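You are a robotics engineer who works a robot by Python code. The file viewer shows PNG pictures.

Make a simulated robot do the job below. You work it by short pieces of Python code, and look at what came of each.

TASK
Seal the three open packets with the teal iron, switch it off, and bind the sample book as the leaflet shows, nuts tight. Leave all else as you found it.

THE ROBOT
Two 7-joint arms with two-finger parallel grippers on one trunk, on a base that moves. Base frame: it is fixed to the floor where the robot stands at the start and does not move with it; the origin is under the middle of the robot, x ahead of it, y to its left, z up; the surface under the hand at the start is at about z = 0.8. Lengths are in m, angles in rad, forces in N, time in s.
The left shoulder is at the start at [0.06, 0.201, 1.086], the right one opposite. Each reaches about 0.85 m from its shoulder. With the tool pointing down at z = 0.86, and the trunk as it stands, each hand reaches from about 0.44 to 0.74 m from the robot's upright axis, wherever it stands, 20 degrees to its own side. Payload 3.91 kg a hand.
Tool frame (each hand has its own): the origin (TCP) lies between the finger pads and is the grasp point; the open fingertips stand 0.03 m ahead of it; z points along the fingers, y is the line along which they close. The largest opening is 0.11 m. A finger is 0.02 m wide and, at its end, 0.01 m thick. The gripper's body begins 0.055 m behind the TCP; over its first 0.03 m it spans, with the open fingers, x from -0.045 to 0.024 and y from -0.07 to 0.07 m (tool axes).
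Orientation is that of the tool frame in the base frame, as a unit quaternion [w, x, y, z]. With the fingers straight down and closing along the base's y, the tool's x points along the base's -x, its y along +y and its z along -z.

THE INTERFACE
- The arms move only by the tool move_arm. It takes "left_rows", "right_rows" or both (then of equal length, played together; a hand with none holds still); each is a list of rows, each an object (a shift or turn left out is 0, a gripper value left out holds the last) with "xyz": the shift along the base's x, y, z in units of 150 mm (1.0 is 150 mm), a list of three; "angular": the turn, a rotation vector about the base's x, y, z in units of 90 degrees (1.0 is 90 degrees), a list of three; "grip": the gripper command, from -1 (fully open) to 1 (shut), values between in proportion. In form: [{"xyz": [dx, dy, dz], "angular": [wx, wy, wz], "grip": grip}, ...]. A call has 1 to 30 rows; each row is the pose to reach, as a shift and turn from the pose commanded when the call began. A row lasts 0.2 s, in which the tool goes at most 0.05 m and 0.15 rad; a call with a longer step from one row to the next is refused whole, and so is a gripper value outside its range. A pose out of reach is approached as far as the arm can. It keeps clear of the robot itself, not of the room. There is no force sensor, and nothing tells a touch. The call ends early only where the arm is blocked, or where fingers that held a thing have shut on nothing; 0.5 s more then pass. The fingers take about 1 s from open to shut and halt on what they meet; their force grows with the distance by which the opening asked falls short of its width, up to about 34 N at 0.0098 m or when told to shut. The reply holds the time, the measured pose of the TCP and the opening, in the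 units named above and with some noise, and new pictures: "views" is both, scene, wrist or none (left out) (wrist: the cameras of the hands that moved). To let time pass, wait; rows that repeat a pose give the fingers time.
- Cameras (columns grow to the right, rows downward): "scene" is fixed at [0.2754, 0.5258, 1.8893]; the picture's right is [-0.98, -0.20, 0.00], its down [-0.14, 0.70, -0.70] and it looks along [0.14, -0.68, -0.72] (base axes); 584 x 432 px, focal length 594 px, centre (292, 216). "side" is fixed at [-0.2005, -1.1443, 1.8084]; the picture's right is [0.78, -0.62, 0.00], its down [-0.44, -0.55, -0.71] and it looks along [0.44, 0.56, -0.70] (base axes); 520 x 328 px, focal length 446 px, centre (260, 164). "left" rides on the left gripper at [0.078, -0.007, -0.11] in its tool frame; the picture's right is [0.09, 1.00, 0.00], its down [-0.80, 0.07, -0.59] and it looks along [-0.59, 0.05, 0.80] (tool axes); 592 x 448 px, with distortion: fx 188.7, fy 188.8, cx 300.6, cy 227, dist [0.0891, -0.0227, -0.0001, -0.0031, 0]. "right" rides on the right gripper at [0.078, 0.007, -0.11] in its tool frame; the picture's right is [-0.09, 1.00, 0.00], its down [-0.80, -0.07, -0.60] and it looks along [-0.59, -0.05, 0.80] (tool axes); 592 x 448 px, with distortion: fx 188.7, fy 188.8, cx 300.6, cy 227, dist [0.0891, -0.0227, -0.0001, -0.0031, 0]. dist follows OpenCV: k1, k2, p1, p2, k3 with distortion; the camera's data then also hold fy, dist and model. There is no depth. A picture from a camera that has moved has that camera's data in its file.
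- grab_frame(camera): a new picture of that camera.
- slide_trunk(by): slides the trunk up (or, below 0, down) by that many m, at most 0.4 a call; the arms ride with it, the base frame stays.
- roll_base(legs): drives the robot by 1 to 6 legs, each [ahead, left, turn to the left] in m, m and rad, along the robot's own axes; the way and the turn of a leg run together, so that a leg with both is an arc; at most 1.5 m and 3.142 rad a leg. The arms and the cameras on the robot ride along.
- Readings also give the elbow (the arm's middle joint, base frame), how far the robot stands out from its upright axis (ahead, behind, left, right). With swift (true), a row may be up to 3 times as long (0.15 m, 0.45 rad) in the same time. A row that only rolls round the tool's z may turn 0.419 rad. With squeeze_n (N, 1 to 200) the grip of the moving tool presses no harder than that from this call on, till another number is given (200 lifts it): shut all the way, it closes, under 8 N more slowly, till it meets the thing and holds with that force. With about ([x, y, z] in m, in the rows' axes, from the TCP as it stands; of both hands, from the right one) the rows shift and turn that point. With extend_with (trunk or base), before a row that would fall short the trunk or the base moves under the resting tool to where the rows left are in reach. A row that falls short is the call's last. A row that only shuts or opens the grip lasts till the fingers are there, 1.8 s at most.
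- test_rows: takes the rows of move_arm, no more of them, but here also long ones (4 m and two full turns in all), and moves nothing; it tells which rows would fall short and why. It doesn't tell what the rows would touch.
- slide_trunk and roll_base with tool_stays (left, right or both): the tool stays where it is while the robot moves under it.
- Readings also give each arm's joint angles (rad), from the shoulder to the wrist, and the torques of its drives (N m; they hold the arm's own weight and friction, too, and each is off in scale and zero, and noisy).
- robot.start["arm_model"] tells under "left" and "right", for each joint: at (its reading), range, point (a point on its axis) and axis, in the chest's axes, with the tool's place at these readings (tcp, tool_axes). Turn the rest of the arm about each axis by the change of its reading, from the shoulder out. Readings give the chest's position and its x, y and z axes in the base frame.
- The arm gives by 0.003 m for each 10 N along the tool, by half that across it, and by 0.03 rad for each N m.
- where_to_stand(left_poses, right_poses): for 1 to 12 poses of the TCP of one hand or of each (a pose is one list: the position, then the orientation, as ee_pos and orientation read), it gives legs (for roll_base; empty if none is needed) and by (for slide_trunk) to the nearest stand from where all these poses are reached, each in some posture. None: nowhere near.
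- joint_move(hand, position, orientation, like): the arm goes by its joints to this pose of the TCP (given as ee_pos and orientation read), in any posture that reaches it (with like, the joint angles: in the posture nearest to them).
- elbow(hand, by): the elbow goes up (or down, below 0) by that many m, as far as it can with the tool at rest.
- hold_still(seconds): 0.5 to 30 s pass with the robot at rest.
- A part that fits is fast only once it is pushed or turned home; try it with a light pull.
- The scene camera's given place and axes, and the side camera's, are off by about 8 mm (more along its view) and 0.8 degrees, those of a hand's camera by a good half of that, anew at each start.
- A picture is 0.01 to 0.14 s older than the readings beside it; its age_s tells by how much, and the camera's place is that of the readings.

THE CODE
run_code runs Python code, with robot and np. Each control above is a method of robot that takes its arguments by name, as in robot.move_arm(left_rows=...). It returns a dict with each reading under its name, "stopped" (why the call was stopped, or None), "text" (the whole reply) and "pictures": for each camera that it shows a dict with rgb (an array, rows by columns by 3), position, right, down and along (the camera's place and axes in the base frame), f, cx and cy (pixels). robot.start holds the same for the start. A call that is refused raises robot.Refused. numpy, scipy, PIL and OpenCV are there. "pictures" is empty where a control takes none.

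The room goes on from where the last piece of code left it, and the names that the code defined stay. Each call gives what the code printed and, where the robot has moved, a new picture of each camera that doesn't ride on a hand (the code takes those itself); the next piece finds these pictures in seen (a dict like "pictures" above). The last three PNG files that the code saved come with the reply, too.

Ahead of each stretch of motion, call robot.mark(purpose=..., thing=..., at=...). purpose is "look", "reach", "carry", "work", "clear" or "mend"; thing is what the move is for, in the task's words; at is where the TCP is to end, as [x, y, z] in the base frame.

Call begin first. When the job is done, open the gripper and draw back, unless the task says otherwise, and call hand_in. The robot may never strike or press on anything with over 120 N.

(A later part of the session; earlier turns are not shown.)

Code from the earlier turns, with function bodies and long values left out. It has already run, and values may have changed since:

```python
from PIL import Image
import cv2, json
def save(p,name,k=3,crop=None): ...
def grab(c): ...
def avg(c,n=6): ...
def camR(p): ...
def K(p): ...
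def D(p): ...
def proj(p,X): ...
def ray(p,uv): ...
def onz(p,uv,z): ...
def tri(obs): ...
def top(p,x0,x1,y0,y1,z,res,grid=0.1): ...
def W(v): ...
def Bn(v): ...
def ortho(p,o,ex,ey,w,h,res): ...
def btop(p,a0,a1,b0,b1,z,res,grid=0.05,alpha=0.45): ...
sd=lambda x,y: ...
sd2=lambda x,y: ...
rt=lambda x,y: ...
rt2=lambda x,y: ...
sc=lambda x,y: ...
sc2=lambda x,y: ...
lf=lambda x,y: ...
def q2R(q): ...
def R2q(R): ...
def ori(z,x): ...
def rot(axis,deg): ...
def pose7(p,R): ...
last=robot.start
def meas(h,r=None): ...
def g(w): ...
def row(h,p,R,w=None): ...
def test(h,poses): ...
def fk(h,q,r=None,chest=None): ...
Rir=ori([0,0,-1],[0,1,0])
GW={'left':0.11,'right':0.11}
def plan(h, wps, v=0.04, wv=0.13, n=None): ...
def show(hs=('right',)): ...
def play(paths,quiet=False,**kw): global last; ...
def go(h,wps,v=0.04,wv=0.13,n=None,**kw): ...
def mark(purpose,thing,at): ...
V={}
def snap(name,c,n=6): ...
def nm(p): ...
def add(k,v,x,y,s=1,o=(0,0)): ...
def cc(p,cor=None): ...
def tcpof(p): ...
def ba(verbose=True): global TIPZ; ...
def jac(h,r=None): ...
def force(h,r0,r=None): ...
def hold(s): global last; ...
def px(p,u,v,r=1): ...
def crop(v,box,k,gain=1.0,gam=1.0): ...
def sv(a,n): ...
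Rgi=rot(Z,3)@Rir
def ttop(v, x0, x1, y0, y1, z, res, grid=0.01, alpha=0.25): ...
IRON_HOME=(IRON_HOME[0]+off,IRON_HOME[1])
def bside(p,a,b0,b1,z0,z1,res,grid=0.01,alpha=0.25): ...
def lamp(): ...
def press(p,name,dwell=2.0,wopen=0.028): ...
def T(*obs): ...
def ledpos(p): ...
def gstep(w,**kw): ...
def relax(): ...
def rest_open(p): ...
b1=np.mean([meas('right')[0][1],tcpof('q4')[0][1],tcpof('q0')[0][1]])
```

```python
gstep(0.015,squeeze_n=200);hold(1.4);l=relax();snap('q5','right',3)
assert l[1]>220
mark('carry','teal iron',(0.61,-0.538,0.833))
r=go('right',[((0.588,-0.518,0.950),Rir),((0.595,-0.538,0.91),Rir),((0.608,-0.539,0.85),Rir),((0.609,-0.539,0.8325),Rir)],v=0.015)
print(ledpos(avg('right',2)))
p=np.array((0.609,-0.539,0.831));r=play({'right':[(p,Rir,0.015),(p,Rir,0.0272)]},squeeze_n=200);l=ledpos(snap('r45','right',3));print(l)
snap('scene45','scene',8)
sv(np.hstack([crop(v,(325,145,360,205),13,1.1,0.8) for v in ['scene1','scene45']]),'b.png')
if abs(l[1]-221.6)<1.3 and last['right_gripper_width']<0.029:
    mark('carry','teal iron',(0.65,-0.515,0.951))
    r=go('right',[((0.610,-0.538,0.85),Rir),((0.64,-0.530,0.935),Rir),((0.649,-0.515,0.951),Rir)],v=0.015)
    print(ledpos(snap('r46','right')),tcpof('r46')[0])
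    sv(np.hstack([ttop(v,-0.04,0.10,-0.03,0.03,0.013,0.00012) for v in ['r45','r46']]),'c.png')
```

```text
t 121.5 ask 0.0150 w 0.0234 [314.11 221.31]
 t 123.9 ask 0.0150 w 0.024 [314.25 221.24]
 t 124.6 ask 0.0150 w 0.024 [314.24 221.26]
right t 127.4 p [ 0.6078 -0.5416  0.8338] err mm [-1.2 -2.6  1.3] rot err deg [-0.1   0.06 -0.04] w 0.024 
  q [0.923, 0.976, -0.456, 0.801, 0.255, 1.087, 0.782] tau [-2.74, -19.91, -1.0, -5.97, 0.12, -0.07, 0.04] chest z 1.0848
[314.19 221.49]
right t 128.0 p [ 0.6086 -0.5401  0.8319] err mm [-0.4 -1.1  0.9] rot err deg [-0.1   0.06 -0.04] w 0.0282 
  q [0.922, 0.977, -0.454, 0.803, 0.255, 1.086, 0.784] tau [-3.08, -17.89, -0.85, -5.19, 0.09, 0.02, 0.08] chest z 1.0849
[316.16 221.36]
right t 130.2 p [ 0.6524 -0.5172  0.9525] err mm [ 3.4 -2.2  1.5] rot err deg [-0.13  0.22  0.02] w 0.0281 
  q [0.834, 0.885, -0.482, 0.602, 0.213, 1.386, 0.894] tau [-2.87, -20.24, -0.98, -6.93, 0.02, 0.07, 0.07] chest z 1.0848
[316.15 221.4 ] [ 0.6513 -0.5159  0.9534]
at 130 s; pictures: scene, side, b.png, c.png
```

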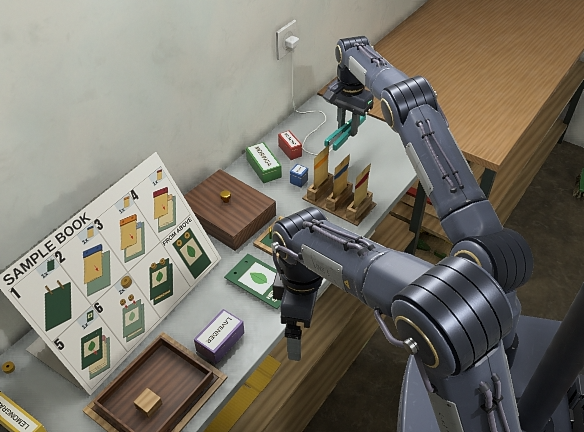

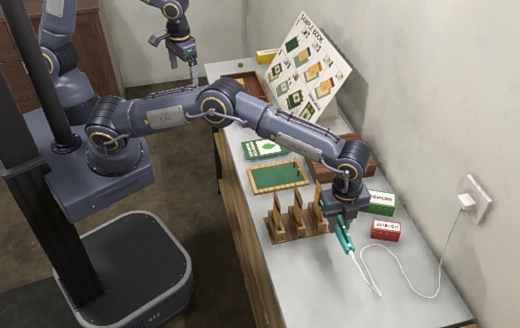

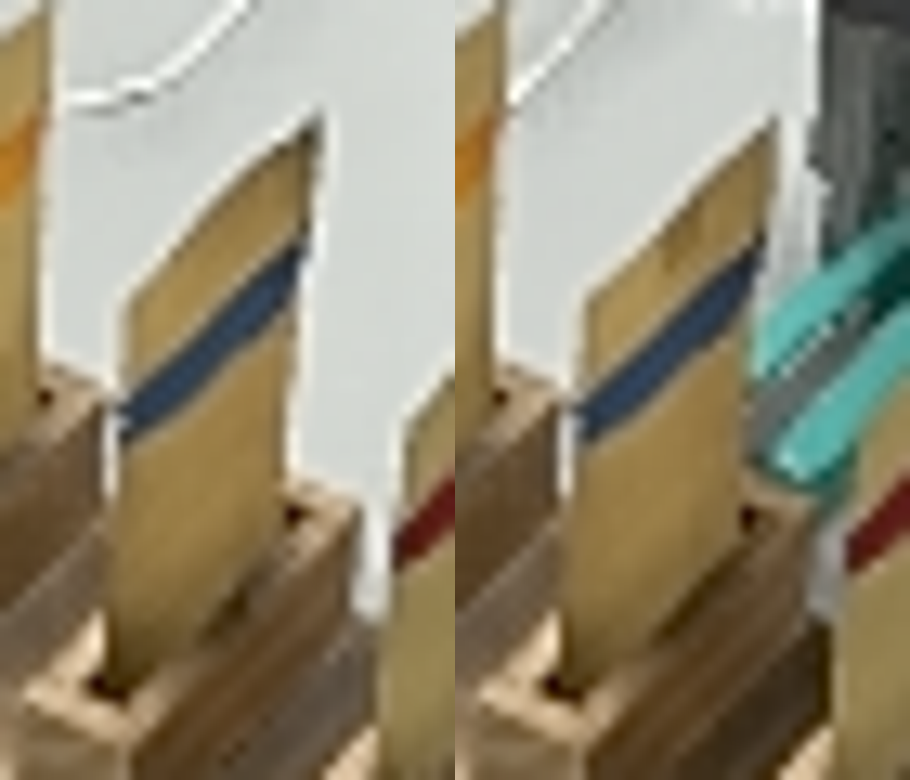

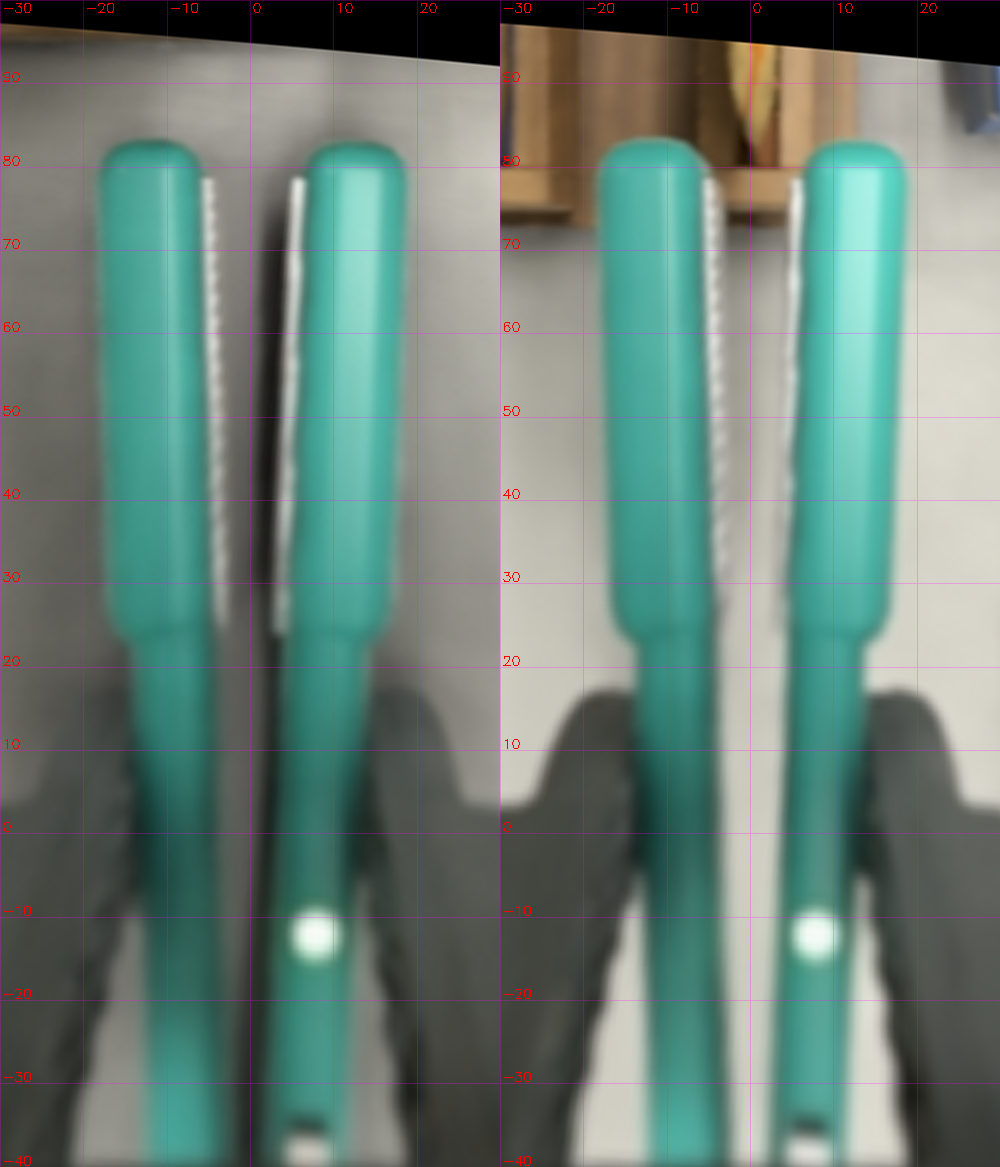

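```python
mark('work','orange packet (seal it)',(0.65,-0.421,0.951))
r=go('right',[((0.6478,-0.497,0.950),Rir),((0.6488,-0.420,0.9505),Rir)],v=0.016)
print(ledpos(snap('r47','right',8)),tcpof('r47')[0])
sv(np.hstack([ttop(v,-0.04,0.10,-0.03,0.03,0.013,0.00012) for v in ['r47']]),'c.png')
sv(crop('r47',(50,20,390,260),4.5,1.0,1.0),'a.png')
sv(np.hstack([bside(cc('r43'),0.5265,-0.435,-0.35,0.89,0.95,0.00012,0.01,0.1),bside(cc('r47'),0.588,-0.435,-0.35,0.89,0.95,0.00012,0.01,0.1)]),'b.png')
```

```text
right t 131.9 p [ 0.6507 -0.4214  0.9509] err mm [ 1.9 -1.4  0.4] rot err deg [-0.13  0.22  0.12] w 0.0281 
  q [0.581, 0.737, -0.522, 0.998, 0.145, 1.182, 1.025] tau [-3.71, -17.68, -0.75, -6.73, 0.11, 0.08, 0.05] chest z 1.0848
[316.19 221.38] [ 0.6501 -0.4205  0.951 ]
at 132 s; pictures: scene, side, c.png, a.png, b.png
```

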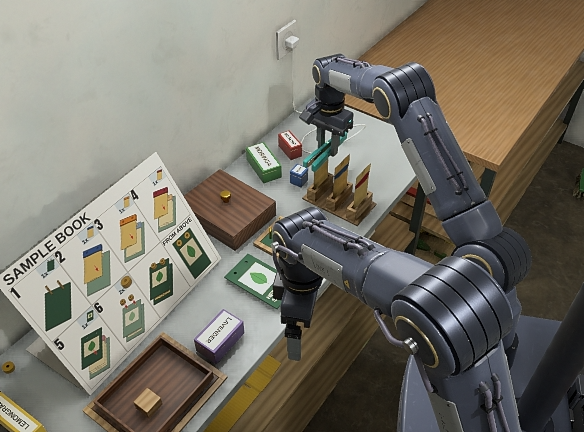

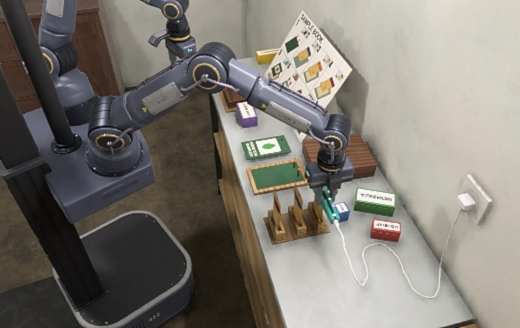

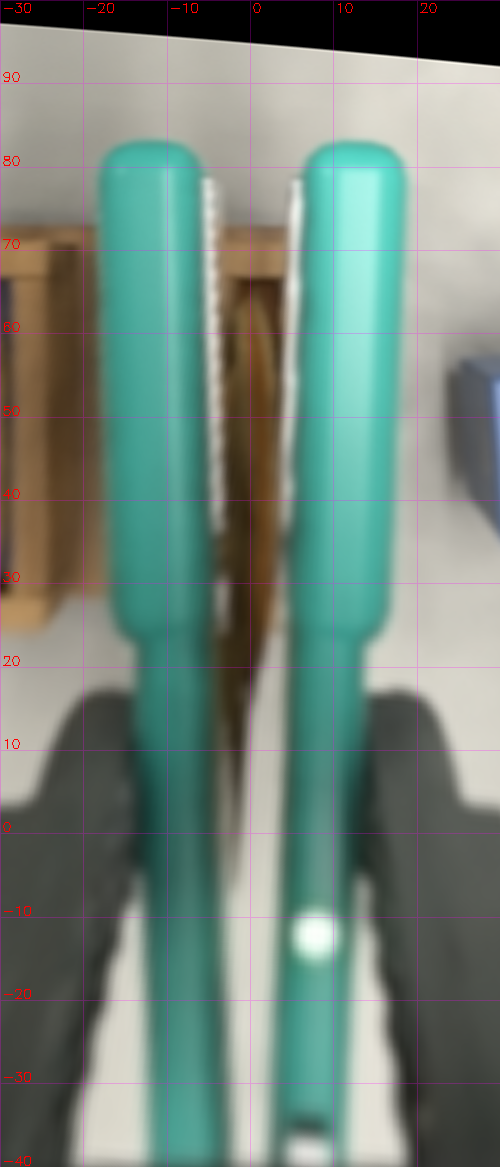

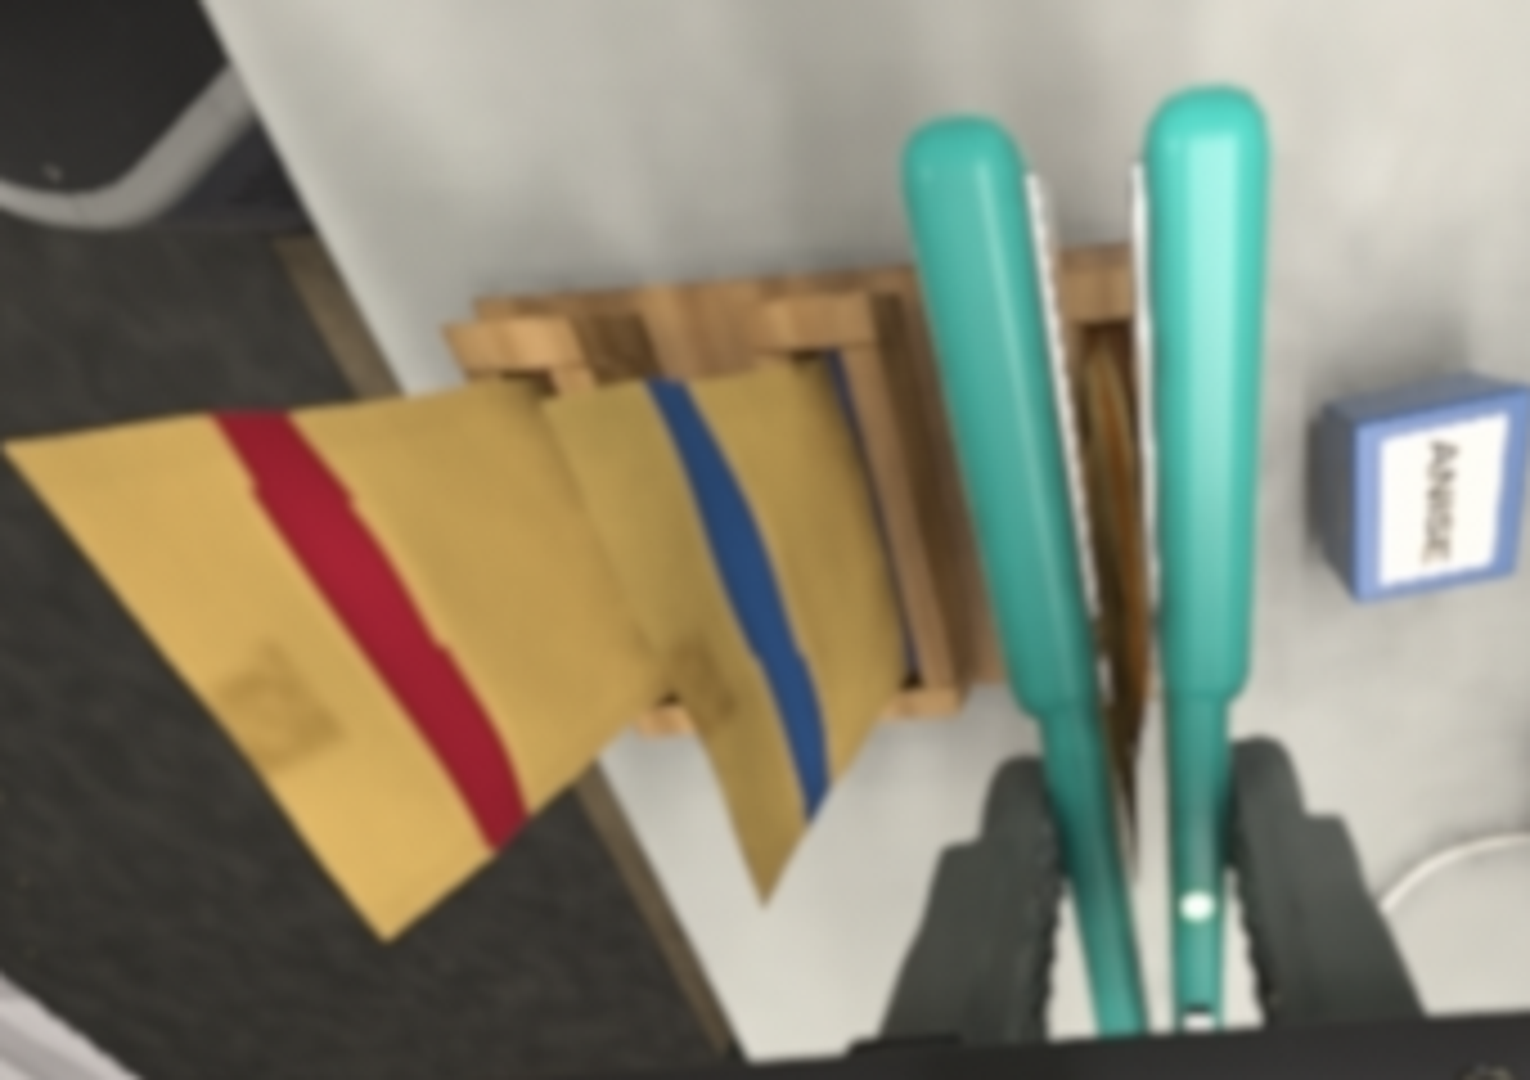

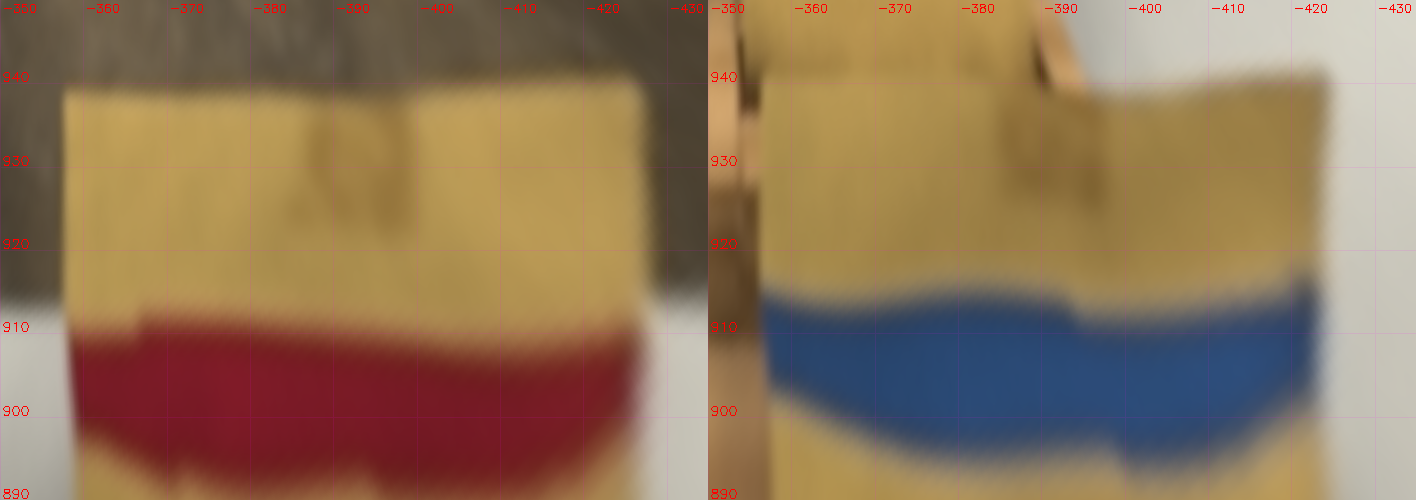

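```python
p=np.array((0.648,-0.422,0.9505))
play({'right':[(p,Rir,GW['right']),(p,Rir,0.015)]},squeeze_n=200);hold(1.3);l=relax();snap('q6','right',2)
assert l[1]>220
b1=np.mean([meas('right')[0][1],tcpof('q6')[0][1]])
r=go('right',[((0.6475,-0.4755,0.950),Rir)],n=4)
print(ledpos(snap('r48','right',4)),b1,tcpof('r48')[0],'shift',b1-(meas('right')[0][1]+tcpof('r48')[0][1])/2)
gstep(0.015,squeeze_n=200);hold(1.4);l=relax()
assert l[1]>220
mark('carry','teal iron',IRON_HOME[0])
r=go('right',[((0.6475,-0.520,0.950),Rir),((0.625,-0.545,0.945),Rir)],v=0.015)
snap('r49','right',6);snap('scene49','scene',10);snap('side49','side',10);snap('left49','left',10)
sv(np.hstack([crop(v,(303,138,378,215),10,1.1,0.8) for v in ['scene1','scene49']]),'b.png')
sv(np.hstack([crop(v,(265,0,325,100),8,1.2,0.7) for v in ['r39','r44','r48']]),'a.png')
```

```text
right t 133.0 p [ 0.6502 -0.4229  0.9505] err mm [ 2.2 -0.9  0. ] rot err deg [-0.01  0.41 -0.04] w 0.0234 
  q [0.586, 0.738, -0.52, 0.993, 0.147, 1.187, 1.021] tau [-4.18, -17.94, -0.95, -6.37, 0.02, 0.0, 0.07] chest z 1.0848
 t 135.2 ask 0.0150 w 0.024 [314.3  221.67]
 t 135.9 ask 0.0150 w 0.0243 [314.38 221.69]
right t 137.2 p [ 0.6494 -0.4766  0.9503] err mm [ 1.9 -1.1  0.3] rot err deg [0.32 0.07 0.02] w 0.0242 
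  q [0.724, 0.801, -0.497, 0.817, 0.183, 1.274, 0.935] tau [-4.09, -19.83, -1.29, -6.38, -0.06, -0.08, 0.11] chest z 1.0848
[314.37 221.7 ] -0.42239122326645356 [ 0.6497 -0.4751  0.9502] shift 0.053455660403958716
 t 137.7 ask 0.0150 w 0.0231 [314.16 221.73]
 t 140.1 ask 0.0150 w 0.0238 [314.17 221.71]
 t 140.9 ask 0.0150 w 0.0239 [314.29 221.69]
right t 142.4 p [ 0.6251 -0.5453  0.9464] err mm [ 0.1 -0.3  1.4] rot err deg [ 0.03  0.25 -0.04] w 0.0239 
  q [0.895, 0.862, -0.469, 0.648, 0.218, 1.351, 0.826] tau [-2.76, -20.21, -1.11, -6.92, -0.07, 0.08, 0.05] chest z 1.0848
at 142 s; pictures: scene, side, b.png, a.png
```

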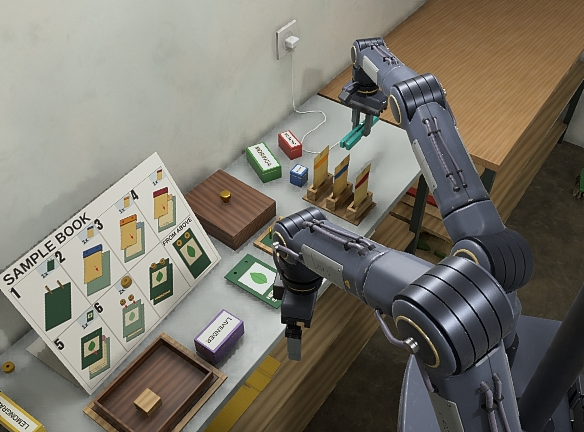

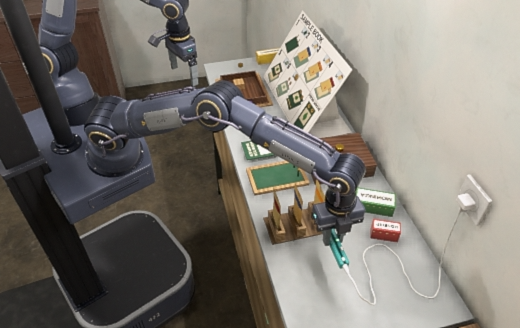

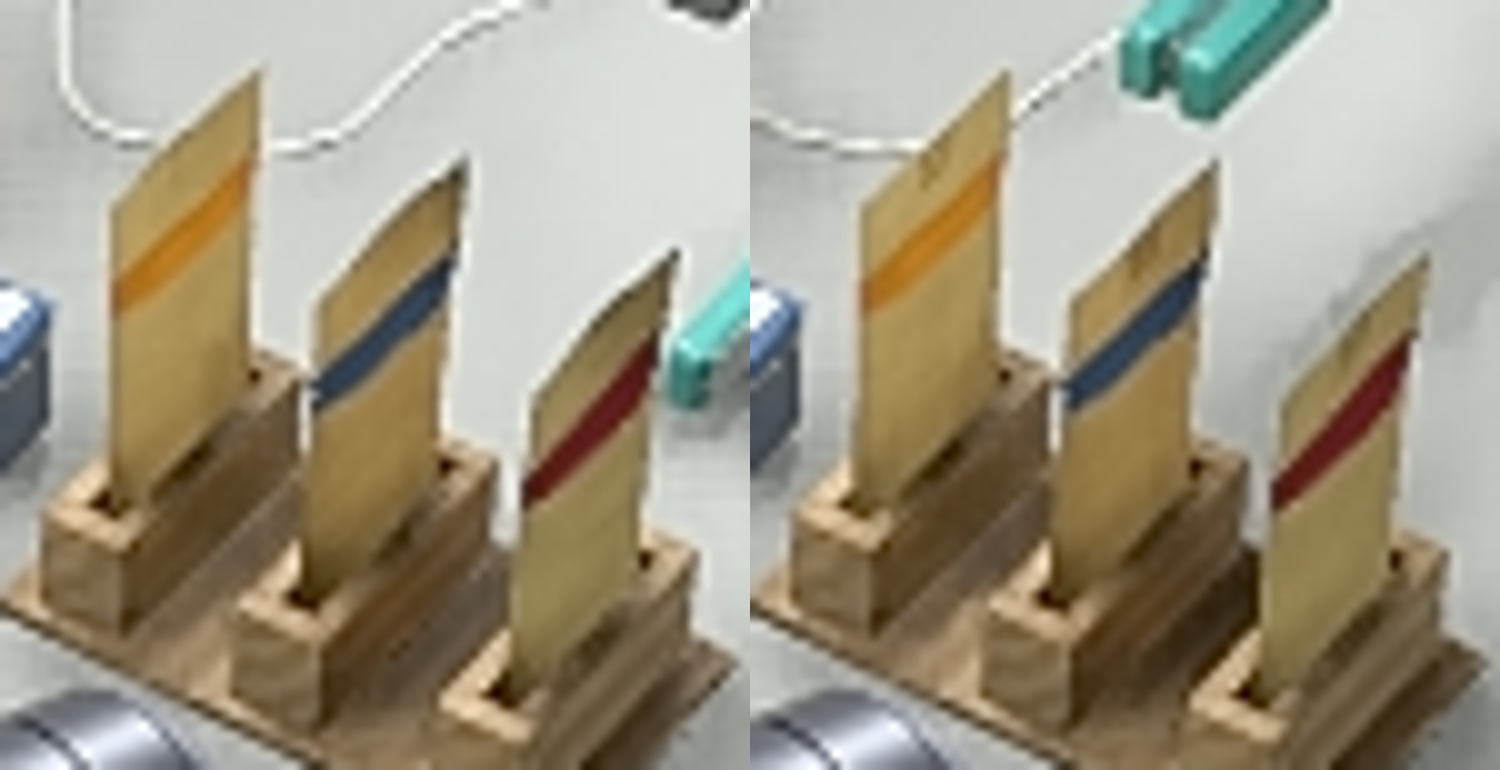

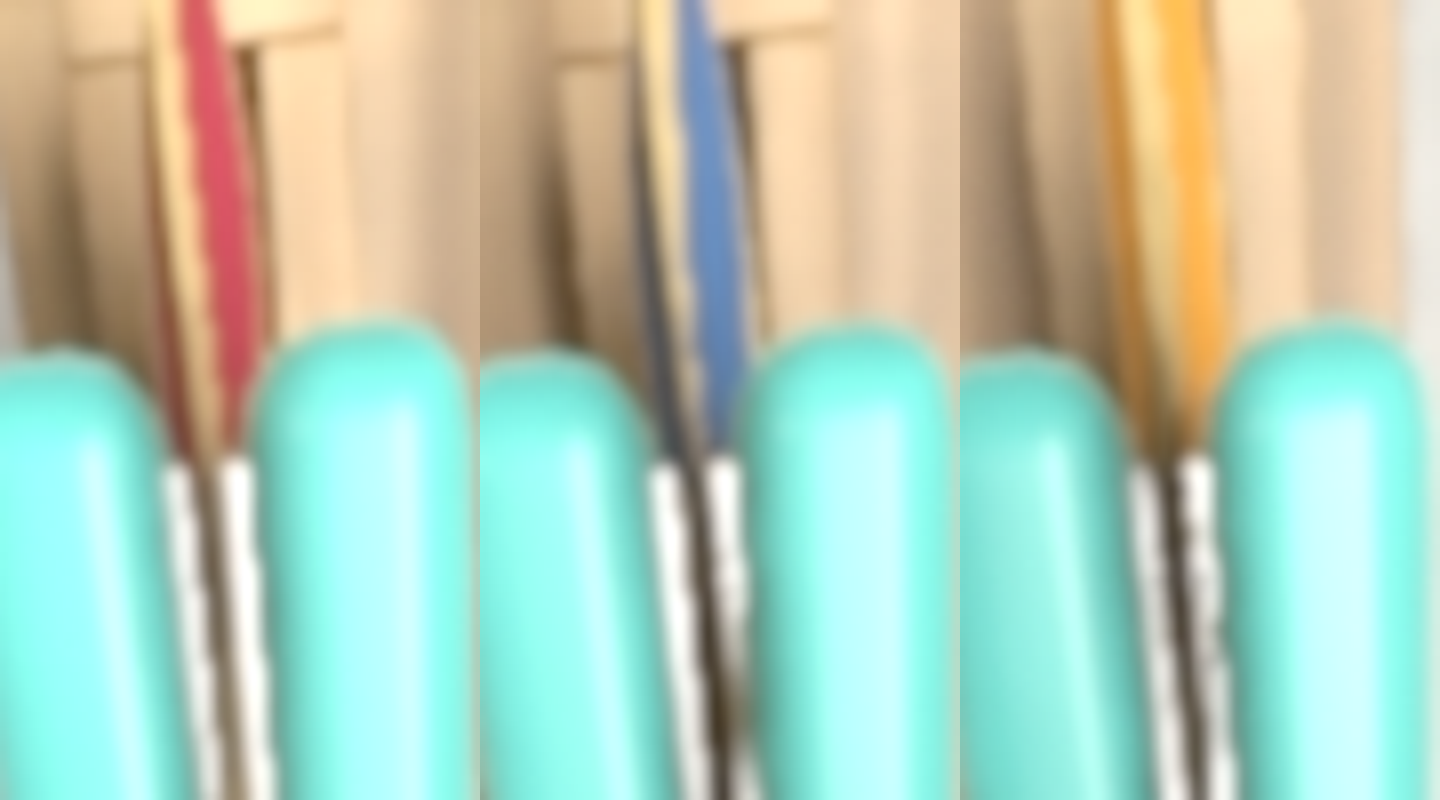

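```python
def enh(a,lo=None,hi=None):
    a=a.astype(float);m=np.median(a.reshape(-1,3),0);return np.clip((a-m)*3+m,0,255).astype(np.uint8)
ims=[bside(cc('r1'),0.6504,-0.435,-0.35,0.905,0.95,0.00012,0.01,0.05),bside(cc('r43'),0.6504,-0.435,-0.35,0.905,0.95,0.00012,0.01,0.05),
bside(cc('r47'),0.5265,-0.435,-0.35,0.905,0.95,0.00012,0.01,0.05),bside(cc('r47'),0.588,-0.435,-0.35,0.905,0.95,0.00012,0.01,0.05),
bside(cc('r35'),0.589,-0.435,-0.35,0.905,0.95,0.00012,0.01,0.05),bside(cc('r48'),0.588,-0.435,-0.35,0.905,0.95,0.00012,0.01,0.05)]
ims=[enh(i) for i in ims]
sv(np.vstack([np.hstack(ims[i:i+2]) for i in(0,2,4)]),'a.png')
sv(np.hstack([crop(v,(352,160,376,192),15,1.3,1.2) for v in ['scene1','scene15','scene19','scene49']]),'b.png')
q=dict(V['r15']);q['rgb']=(V['r15']['rgb']+V['p1']['rgb'])/2
sv(crop(q,(270,0,315,170),8,1.0,2.0),'c.png')
```

```text
at 142 s; pictures: a.png, b.png, c.png
```

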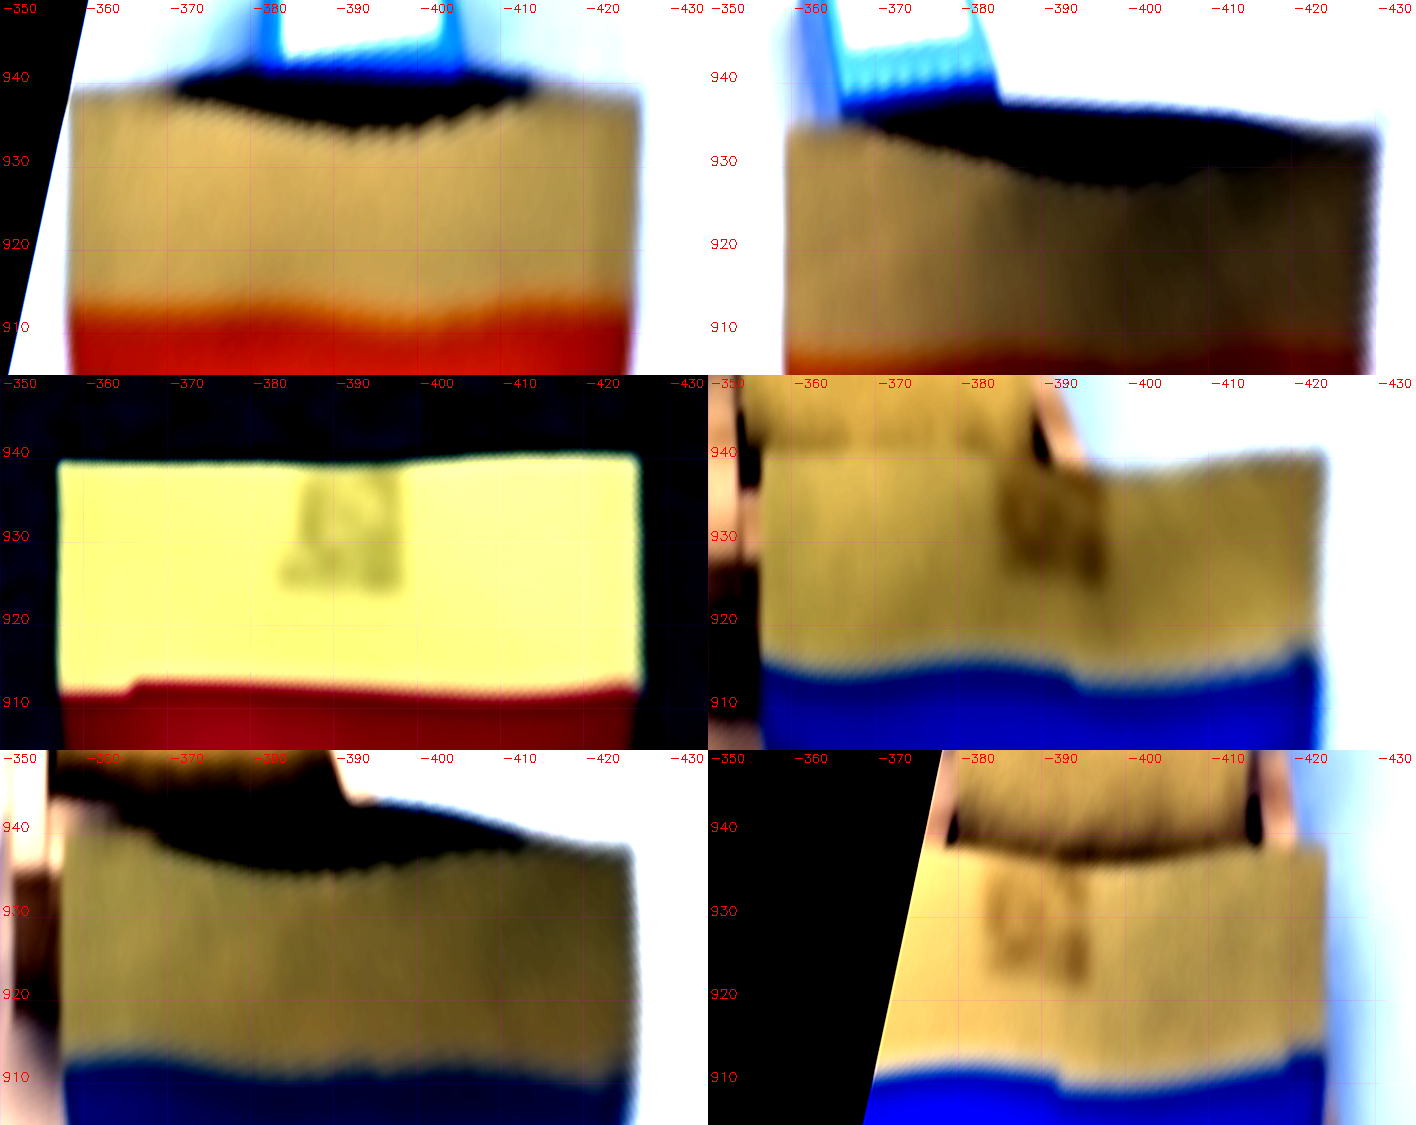

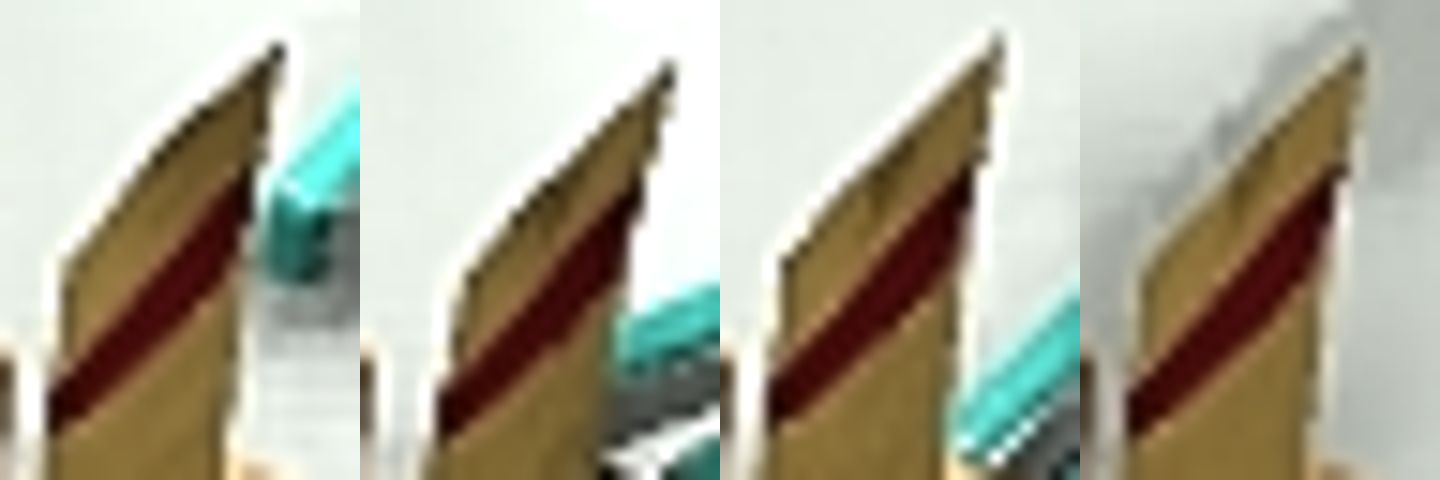

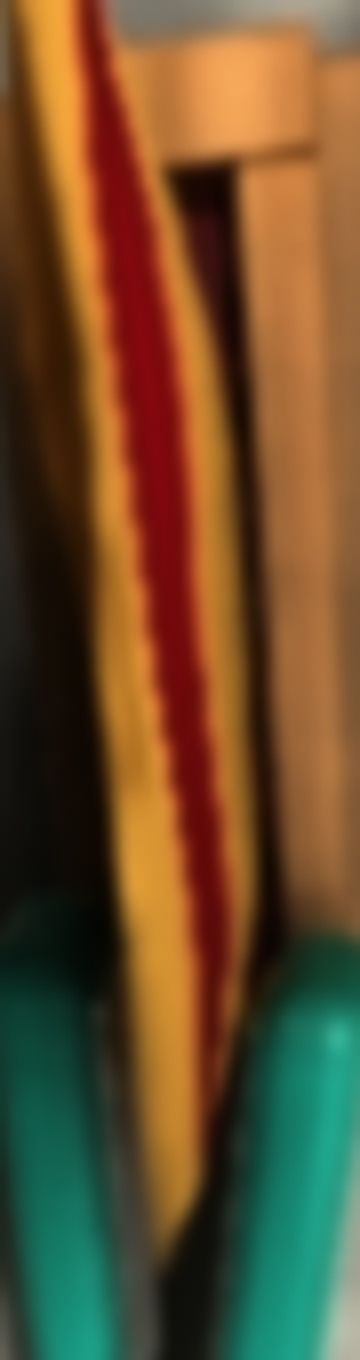

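```python
def fl(v,a,k=6):
    p=cc(v);res=0.00012
    u,w=np.meshgrid(-0.35-(np.arange(708)+.5)*res,0.95-(np.arange(375)+.5)*res)
    m=(proj(p,W(np.stack([np.full_like(u,a),u,w],-1)))-.5).astype(np.float32)
    im=cv2.remap(np.asarray(p['rgb'],np.float32),m[...,0],m[...,1],cv2.INTER_CUBIC)
    med=np.median(im[130:260,120:560].reshape(-1,3),0);print(v,a,med,im[150:200,330:390].mean((0,1)))
    return np.clip((im-med)*k+128,0,255).astype(np.uint8)
ims=[fl('r47',0.5265),fl('q6',0.5265),fl('r43',0.5265),fl('r48',0.5265),fl('r35',0.6504),fl('r14',0.6504),fl('r48',0.588),fl('q6',0.588)]
sv(np.vstack([np.hstack(ims[i:i+2]) for i in(0,2,4,6)]),'a.png')
```

```text
r47 0.5265 [208.5122 169.5282  93.5563] [183.2685 145.4941  75.5206]
q6 0.5265 [219.4768 178.4121  98.6731] [192.4048 152.9287  79.6194]
r43 0.5265 [181.7273 150.6976  83.1015] [159.2398 126.786   67.2459]
r48 0.5265 [220.8437 179.8573  99.9397] [197.5144 157.1631  82.6784]
r35 0.6504 [170.2047 134.158   66.9727] [161.0121 125.2254  61.0198]
r14 0.6504 [196.5868 157.3697  81.6127] [203.172  162.2204  84.9648]
r48 0.588 [176.5825 145.0065  78.3515] [177.3552 142.3787  74.9257]
q6 0.588 [167.7771 137.7915  75.2867] [146.7836 115.1571  60.2942]
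at 142 s; pictures: a.png
```

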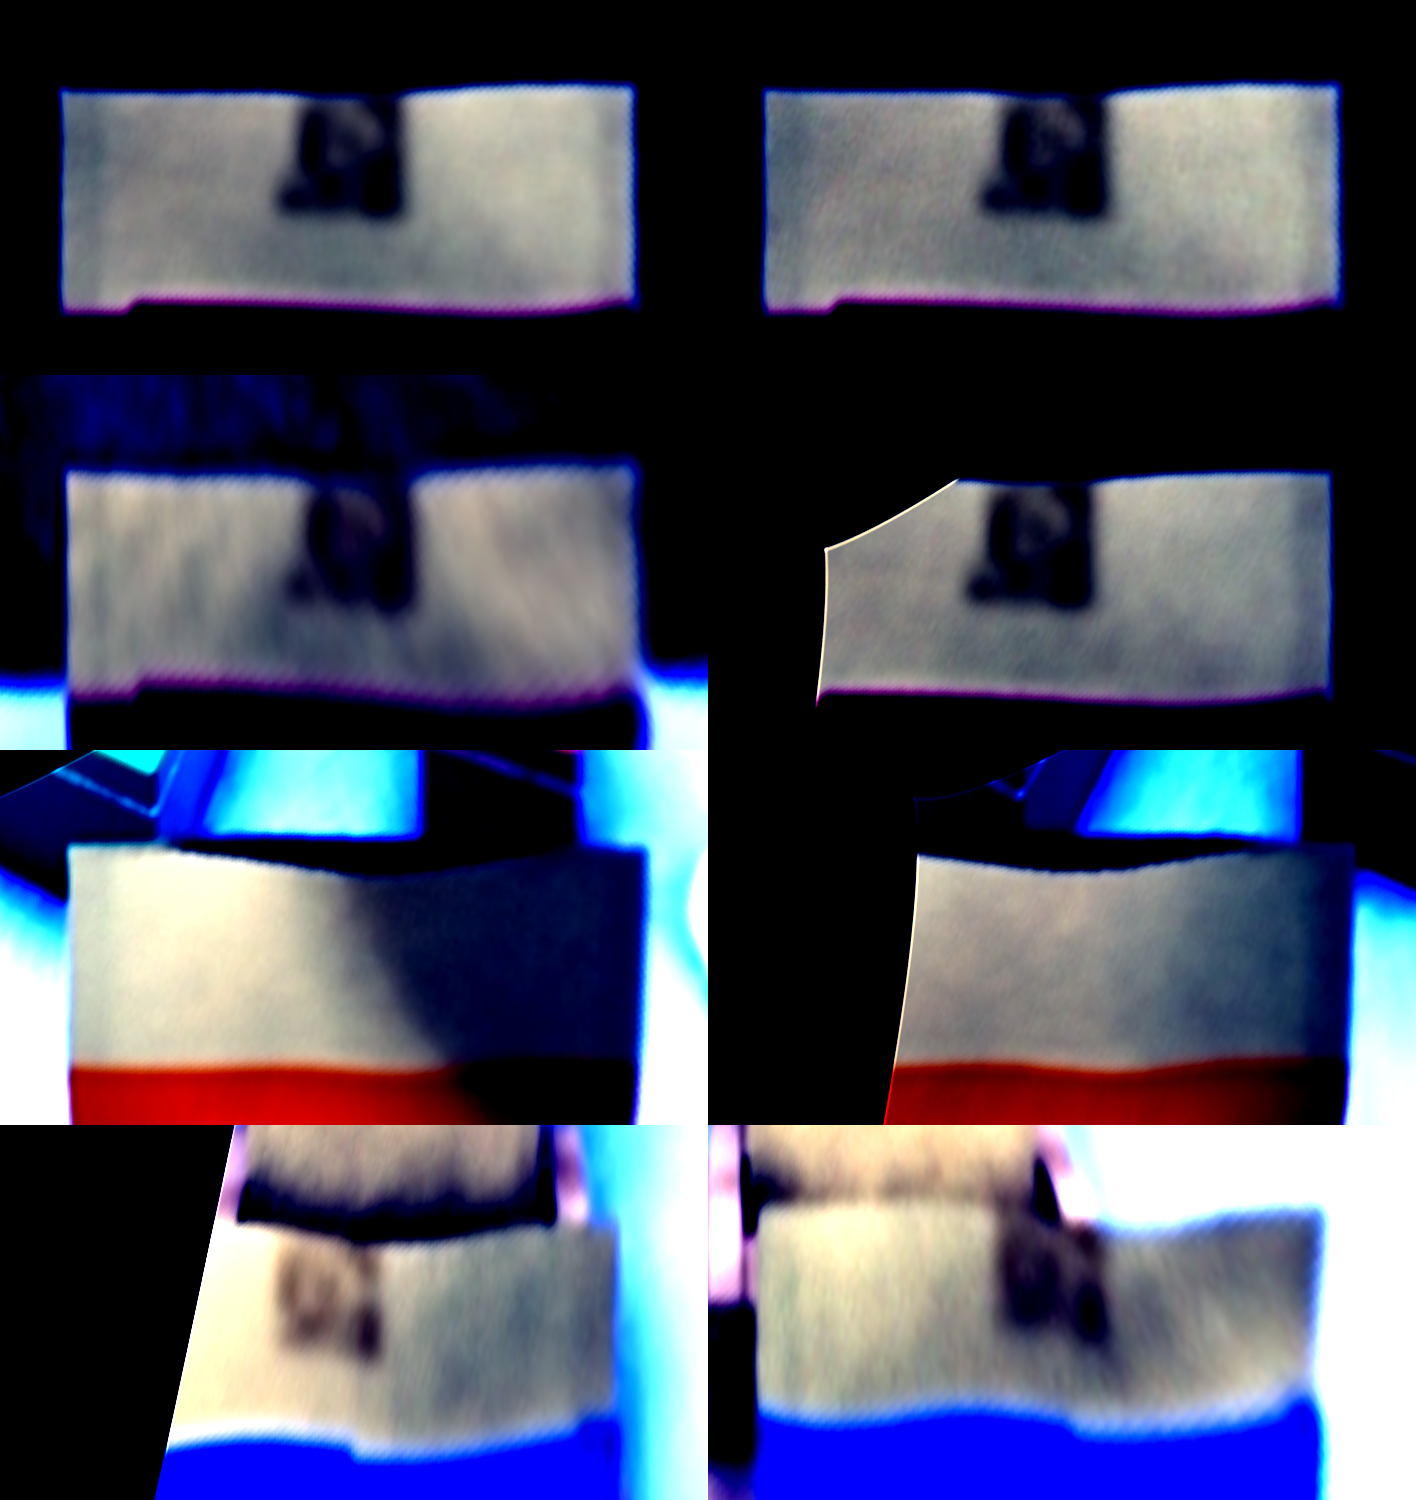

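```python
p=cc('r15');q=(V['r15']['rgb']+V['p1']['rgb'])/2
for row_ in range(50,160,5):
    line=q[row_,275:300];R=line[:,0]
    i=np.argmax(R>150);j=i+2
    print(row_,np.round(Bn(onz(p,(275+j+.5,row_+.5),0.933))[1],4),np.round(line[i+1:i+3].mean(0)))
V['r15m']=dict(V['r15'],rgb=q)
im=btop(cc('r15m'),0.51,0.54,-0.435,-0.36,0.935,0.00006,0.01,0.1).astype(float)
sv(np.clip((im-np.array([225,185,110]))*3.5+150,0,255).astype(np.uint8),'a.png')
def g_(v,box,k):
    a=np.asarray(V[v]['rgb'],float)[box[1]:box[3],box[0]:box[2]];m=np.median(np.asarray(V[v]['rgb'],float)[190:200,358:364].reshape(-1,3),0)
    return np.array(Image.fromarray(np.clip((a/m-1)*500+128,0,255).astype(np.uint8)).resize(((box[2]-box[0])*k,(box[3]-box[1])*k),Image.NEAREST))
sv(np.hstack([g_(v,(352,160,376,192),15) for v in ['scene1','scene19','scene42','scene49']]),'b.png')
sv(np.hstack([g_(v,(310,142,334,174),15) for v in ['scene1','scene19','scene42','scene49']]),'c.png')
```

```text
50 -0.3818 [210. 169.  99.]
55 -0.3834 [221. 178. 107.]
60 -0.3851 [220. 179. 107.]
65 -0.3868 [212. 171. 100.]
70 -0.3886 [207. 166.  94.]
75 -0.3904 [206. 165.  93.]
80 -0.3922 [210. 169.  97.]
85 -0.3941 [213. 173. 101.]
90 -0.3961 [218. 176. 102.]
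95 -0.3981 [201. 162.  92.]
100 -0.4002 [222. 182. 106.]
105 -0.4024 [226. 188. 113.]
110 -0.4046 [237. 198. 119.]
115 -0.4068 [214. 178. 106.]
120 -0.4092 [218. 182. 108.]
125 -0.4116 [204. 170. 101.]
130 -0.4141 [211. 175. 104.]
135 -0.4167 [203. 169. 101.]
140 -0.4193 [198. 166. 104.]
145 -0.4221 [198. 166. 101.]
150 -0.4249 [183. 156. 102.]
155 -0.4279 [146. 126.  89.]
at 142 s; pictures: a.png, b.png, c.png
```

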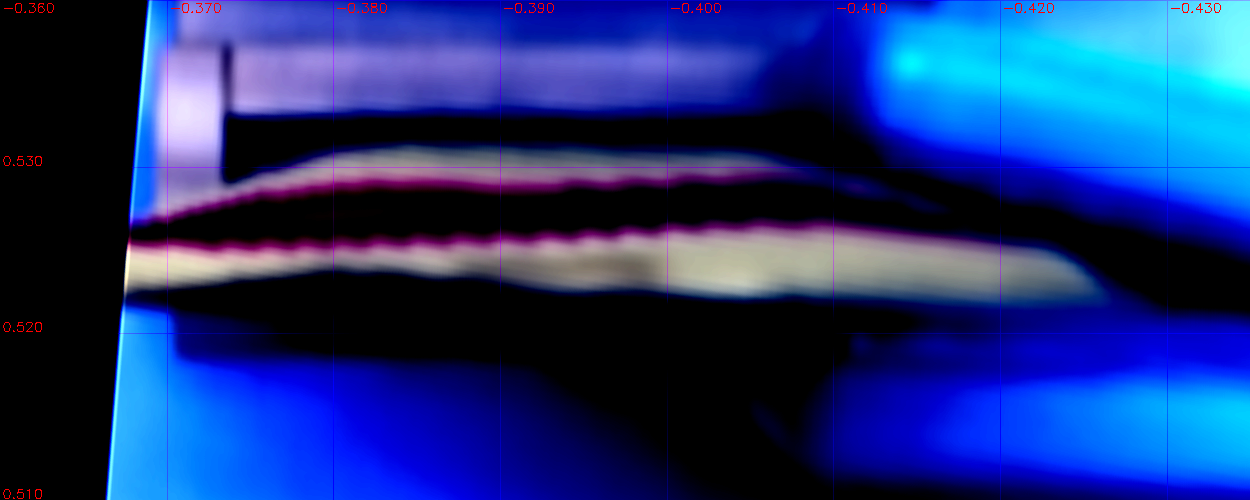

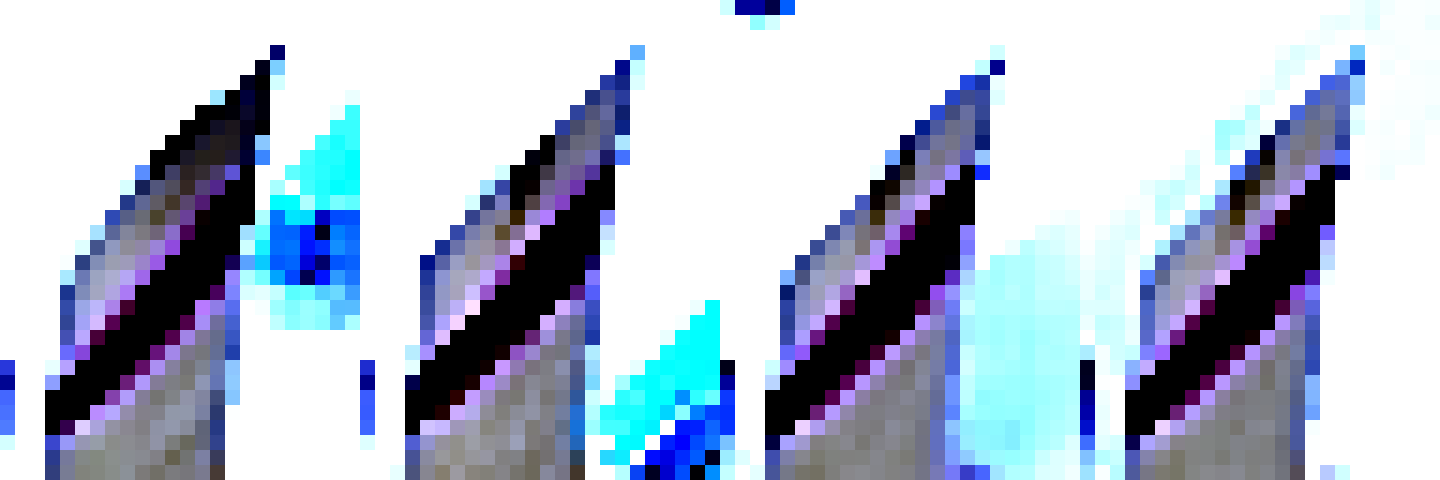

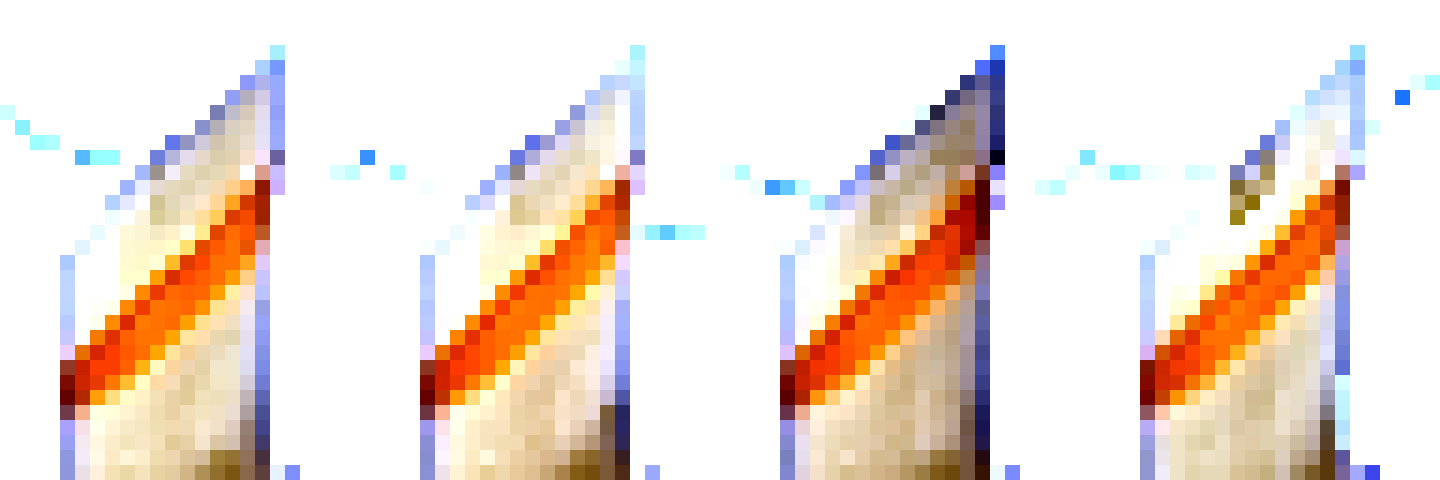

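```python
mark('carry','teal iron',(0.5545,-0.5975,0.832))
ph=np.array((0.5545,-0.5975,0.8315))
r=go('right',[((0.575,-0.585,0.895),Rgi),(ph+[0,0,0.02],Rgi),(ph,Rgi)],v=0.014)
print(ledpos(avg('right',2)))
mark('reach','teal iron (its switch)',(0.565,-0.64,0.866))
play({'right':[(ph,Rgi,0.048)]},squeeze_n=200)
r=go('right',[(ph+[0,0,0.034],Rgi,0.048),((0.558,-0.61,0.873),Rgi,0.03),((0.565,-0.644,0.869),Rir,0.0)],v=0.011)
snap('r50','right');print(tcpof('r50')[0])
sv(np.vstack([btop(cc(v),0.525,0.585,-0.68,-0.54,0.822,0.0001,0.01,0.25) for v in ['r6','r50']]),'c.png')
```

```text
right t 145.0 p [ 0.5553 -0.5982  0.8334] err mm [ 0.8 -0.7  1.9] rot err deg [ 0.1  -0.06 -0.31] w 0.0239 
  q [1.072, 0.955, -0.414, 0.798, 0.265, 1.091, 0.599] tau [-1.88, -20.0, -1.1, -6.04, 0.06, -0.05, 0.01] chest z 1.0848
[314.14 221.82]
right t 145.7 p [ 0.5546 -0.5969  0.8301] err mm [ 0.1  0.6 -1.4] rot err deg [ 0.16  0.04 -0.31] w 0.048 
  q [1.072, 0.955, -0.414, 0.799, 0.265, 1.091, 0.599] tau [-2.41, -20.43, -1.39, -5.37, -0.05, -0.08, 0.08] chest z 1.0848
right t 147.8 p [ 0.5669 -0.6453  0.8696] err mm [ 1.9 -1.3  0.6] rot err deg [0.15 0.45 0.12] w 0.0001 
  q [1.19, 1.098, -0.408, 0.328, 0.279, 1.4, 0.67] tau [-1.74, -21.67, -0.62, -6.12, 0.07, 0.06, 0.12] chest z 1.0848
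[ 0.5684 -0.6445  0.8702]
at 148 s; pictures: scene, side, c.png
```

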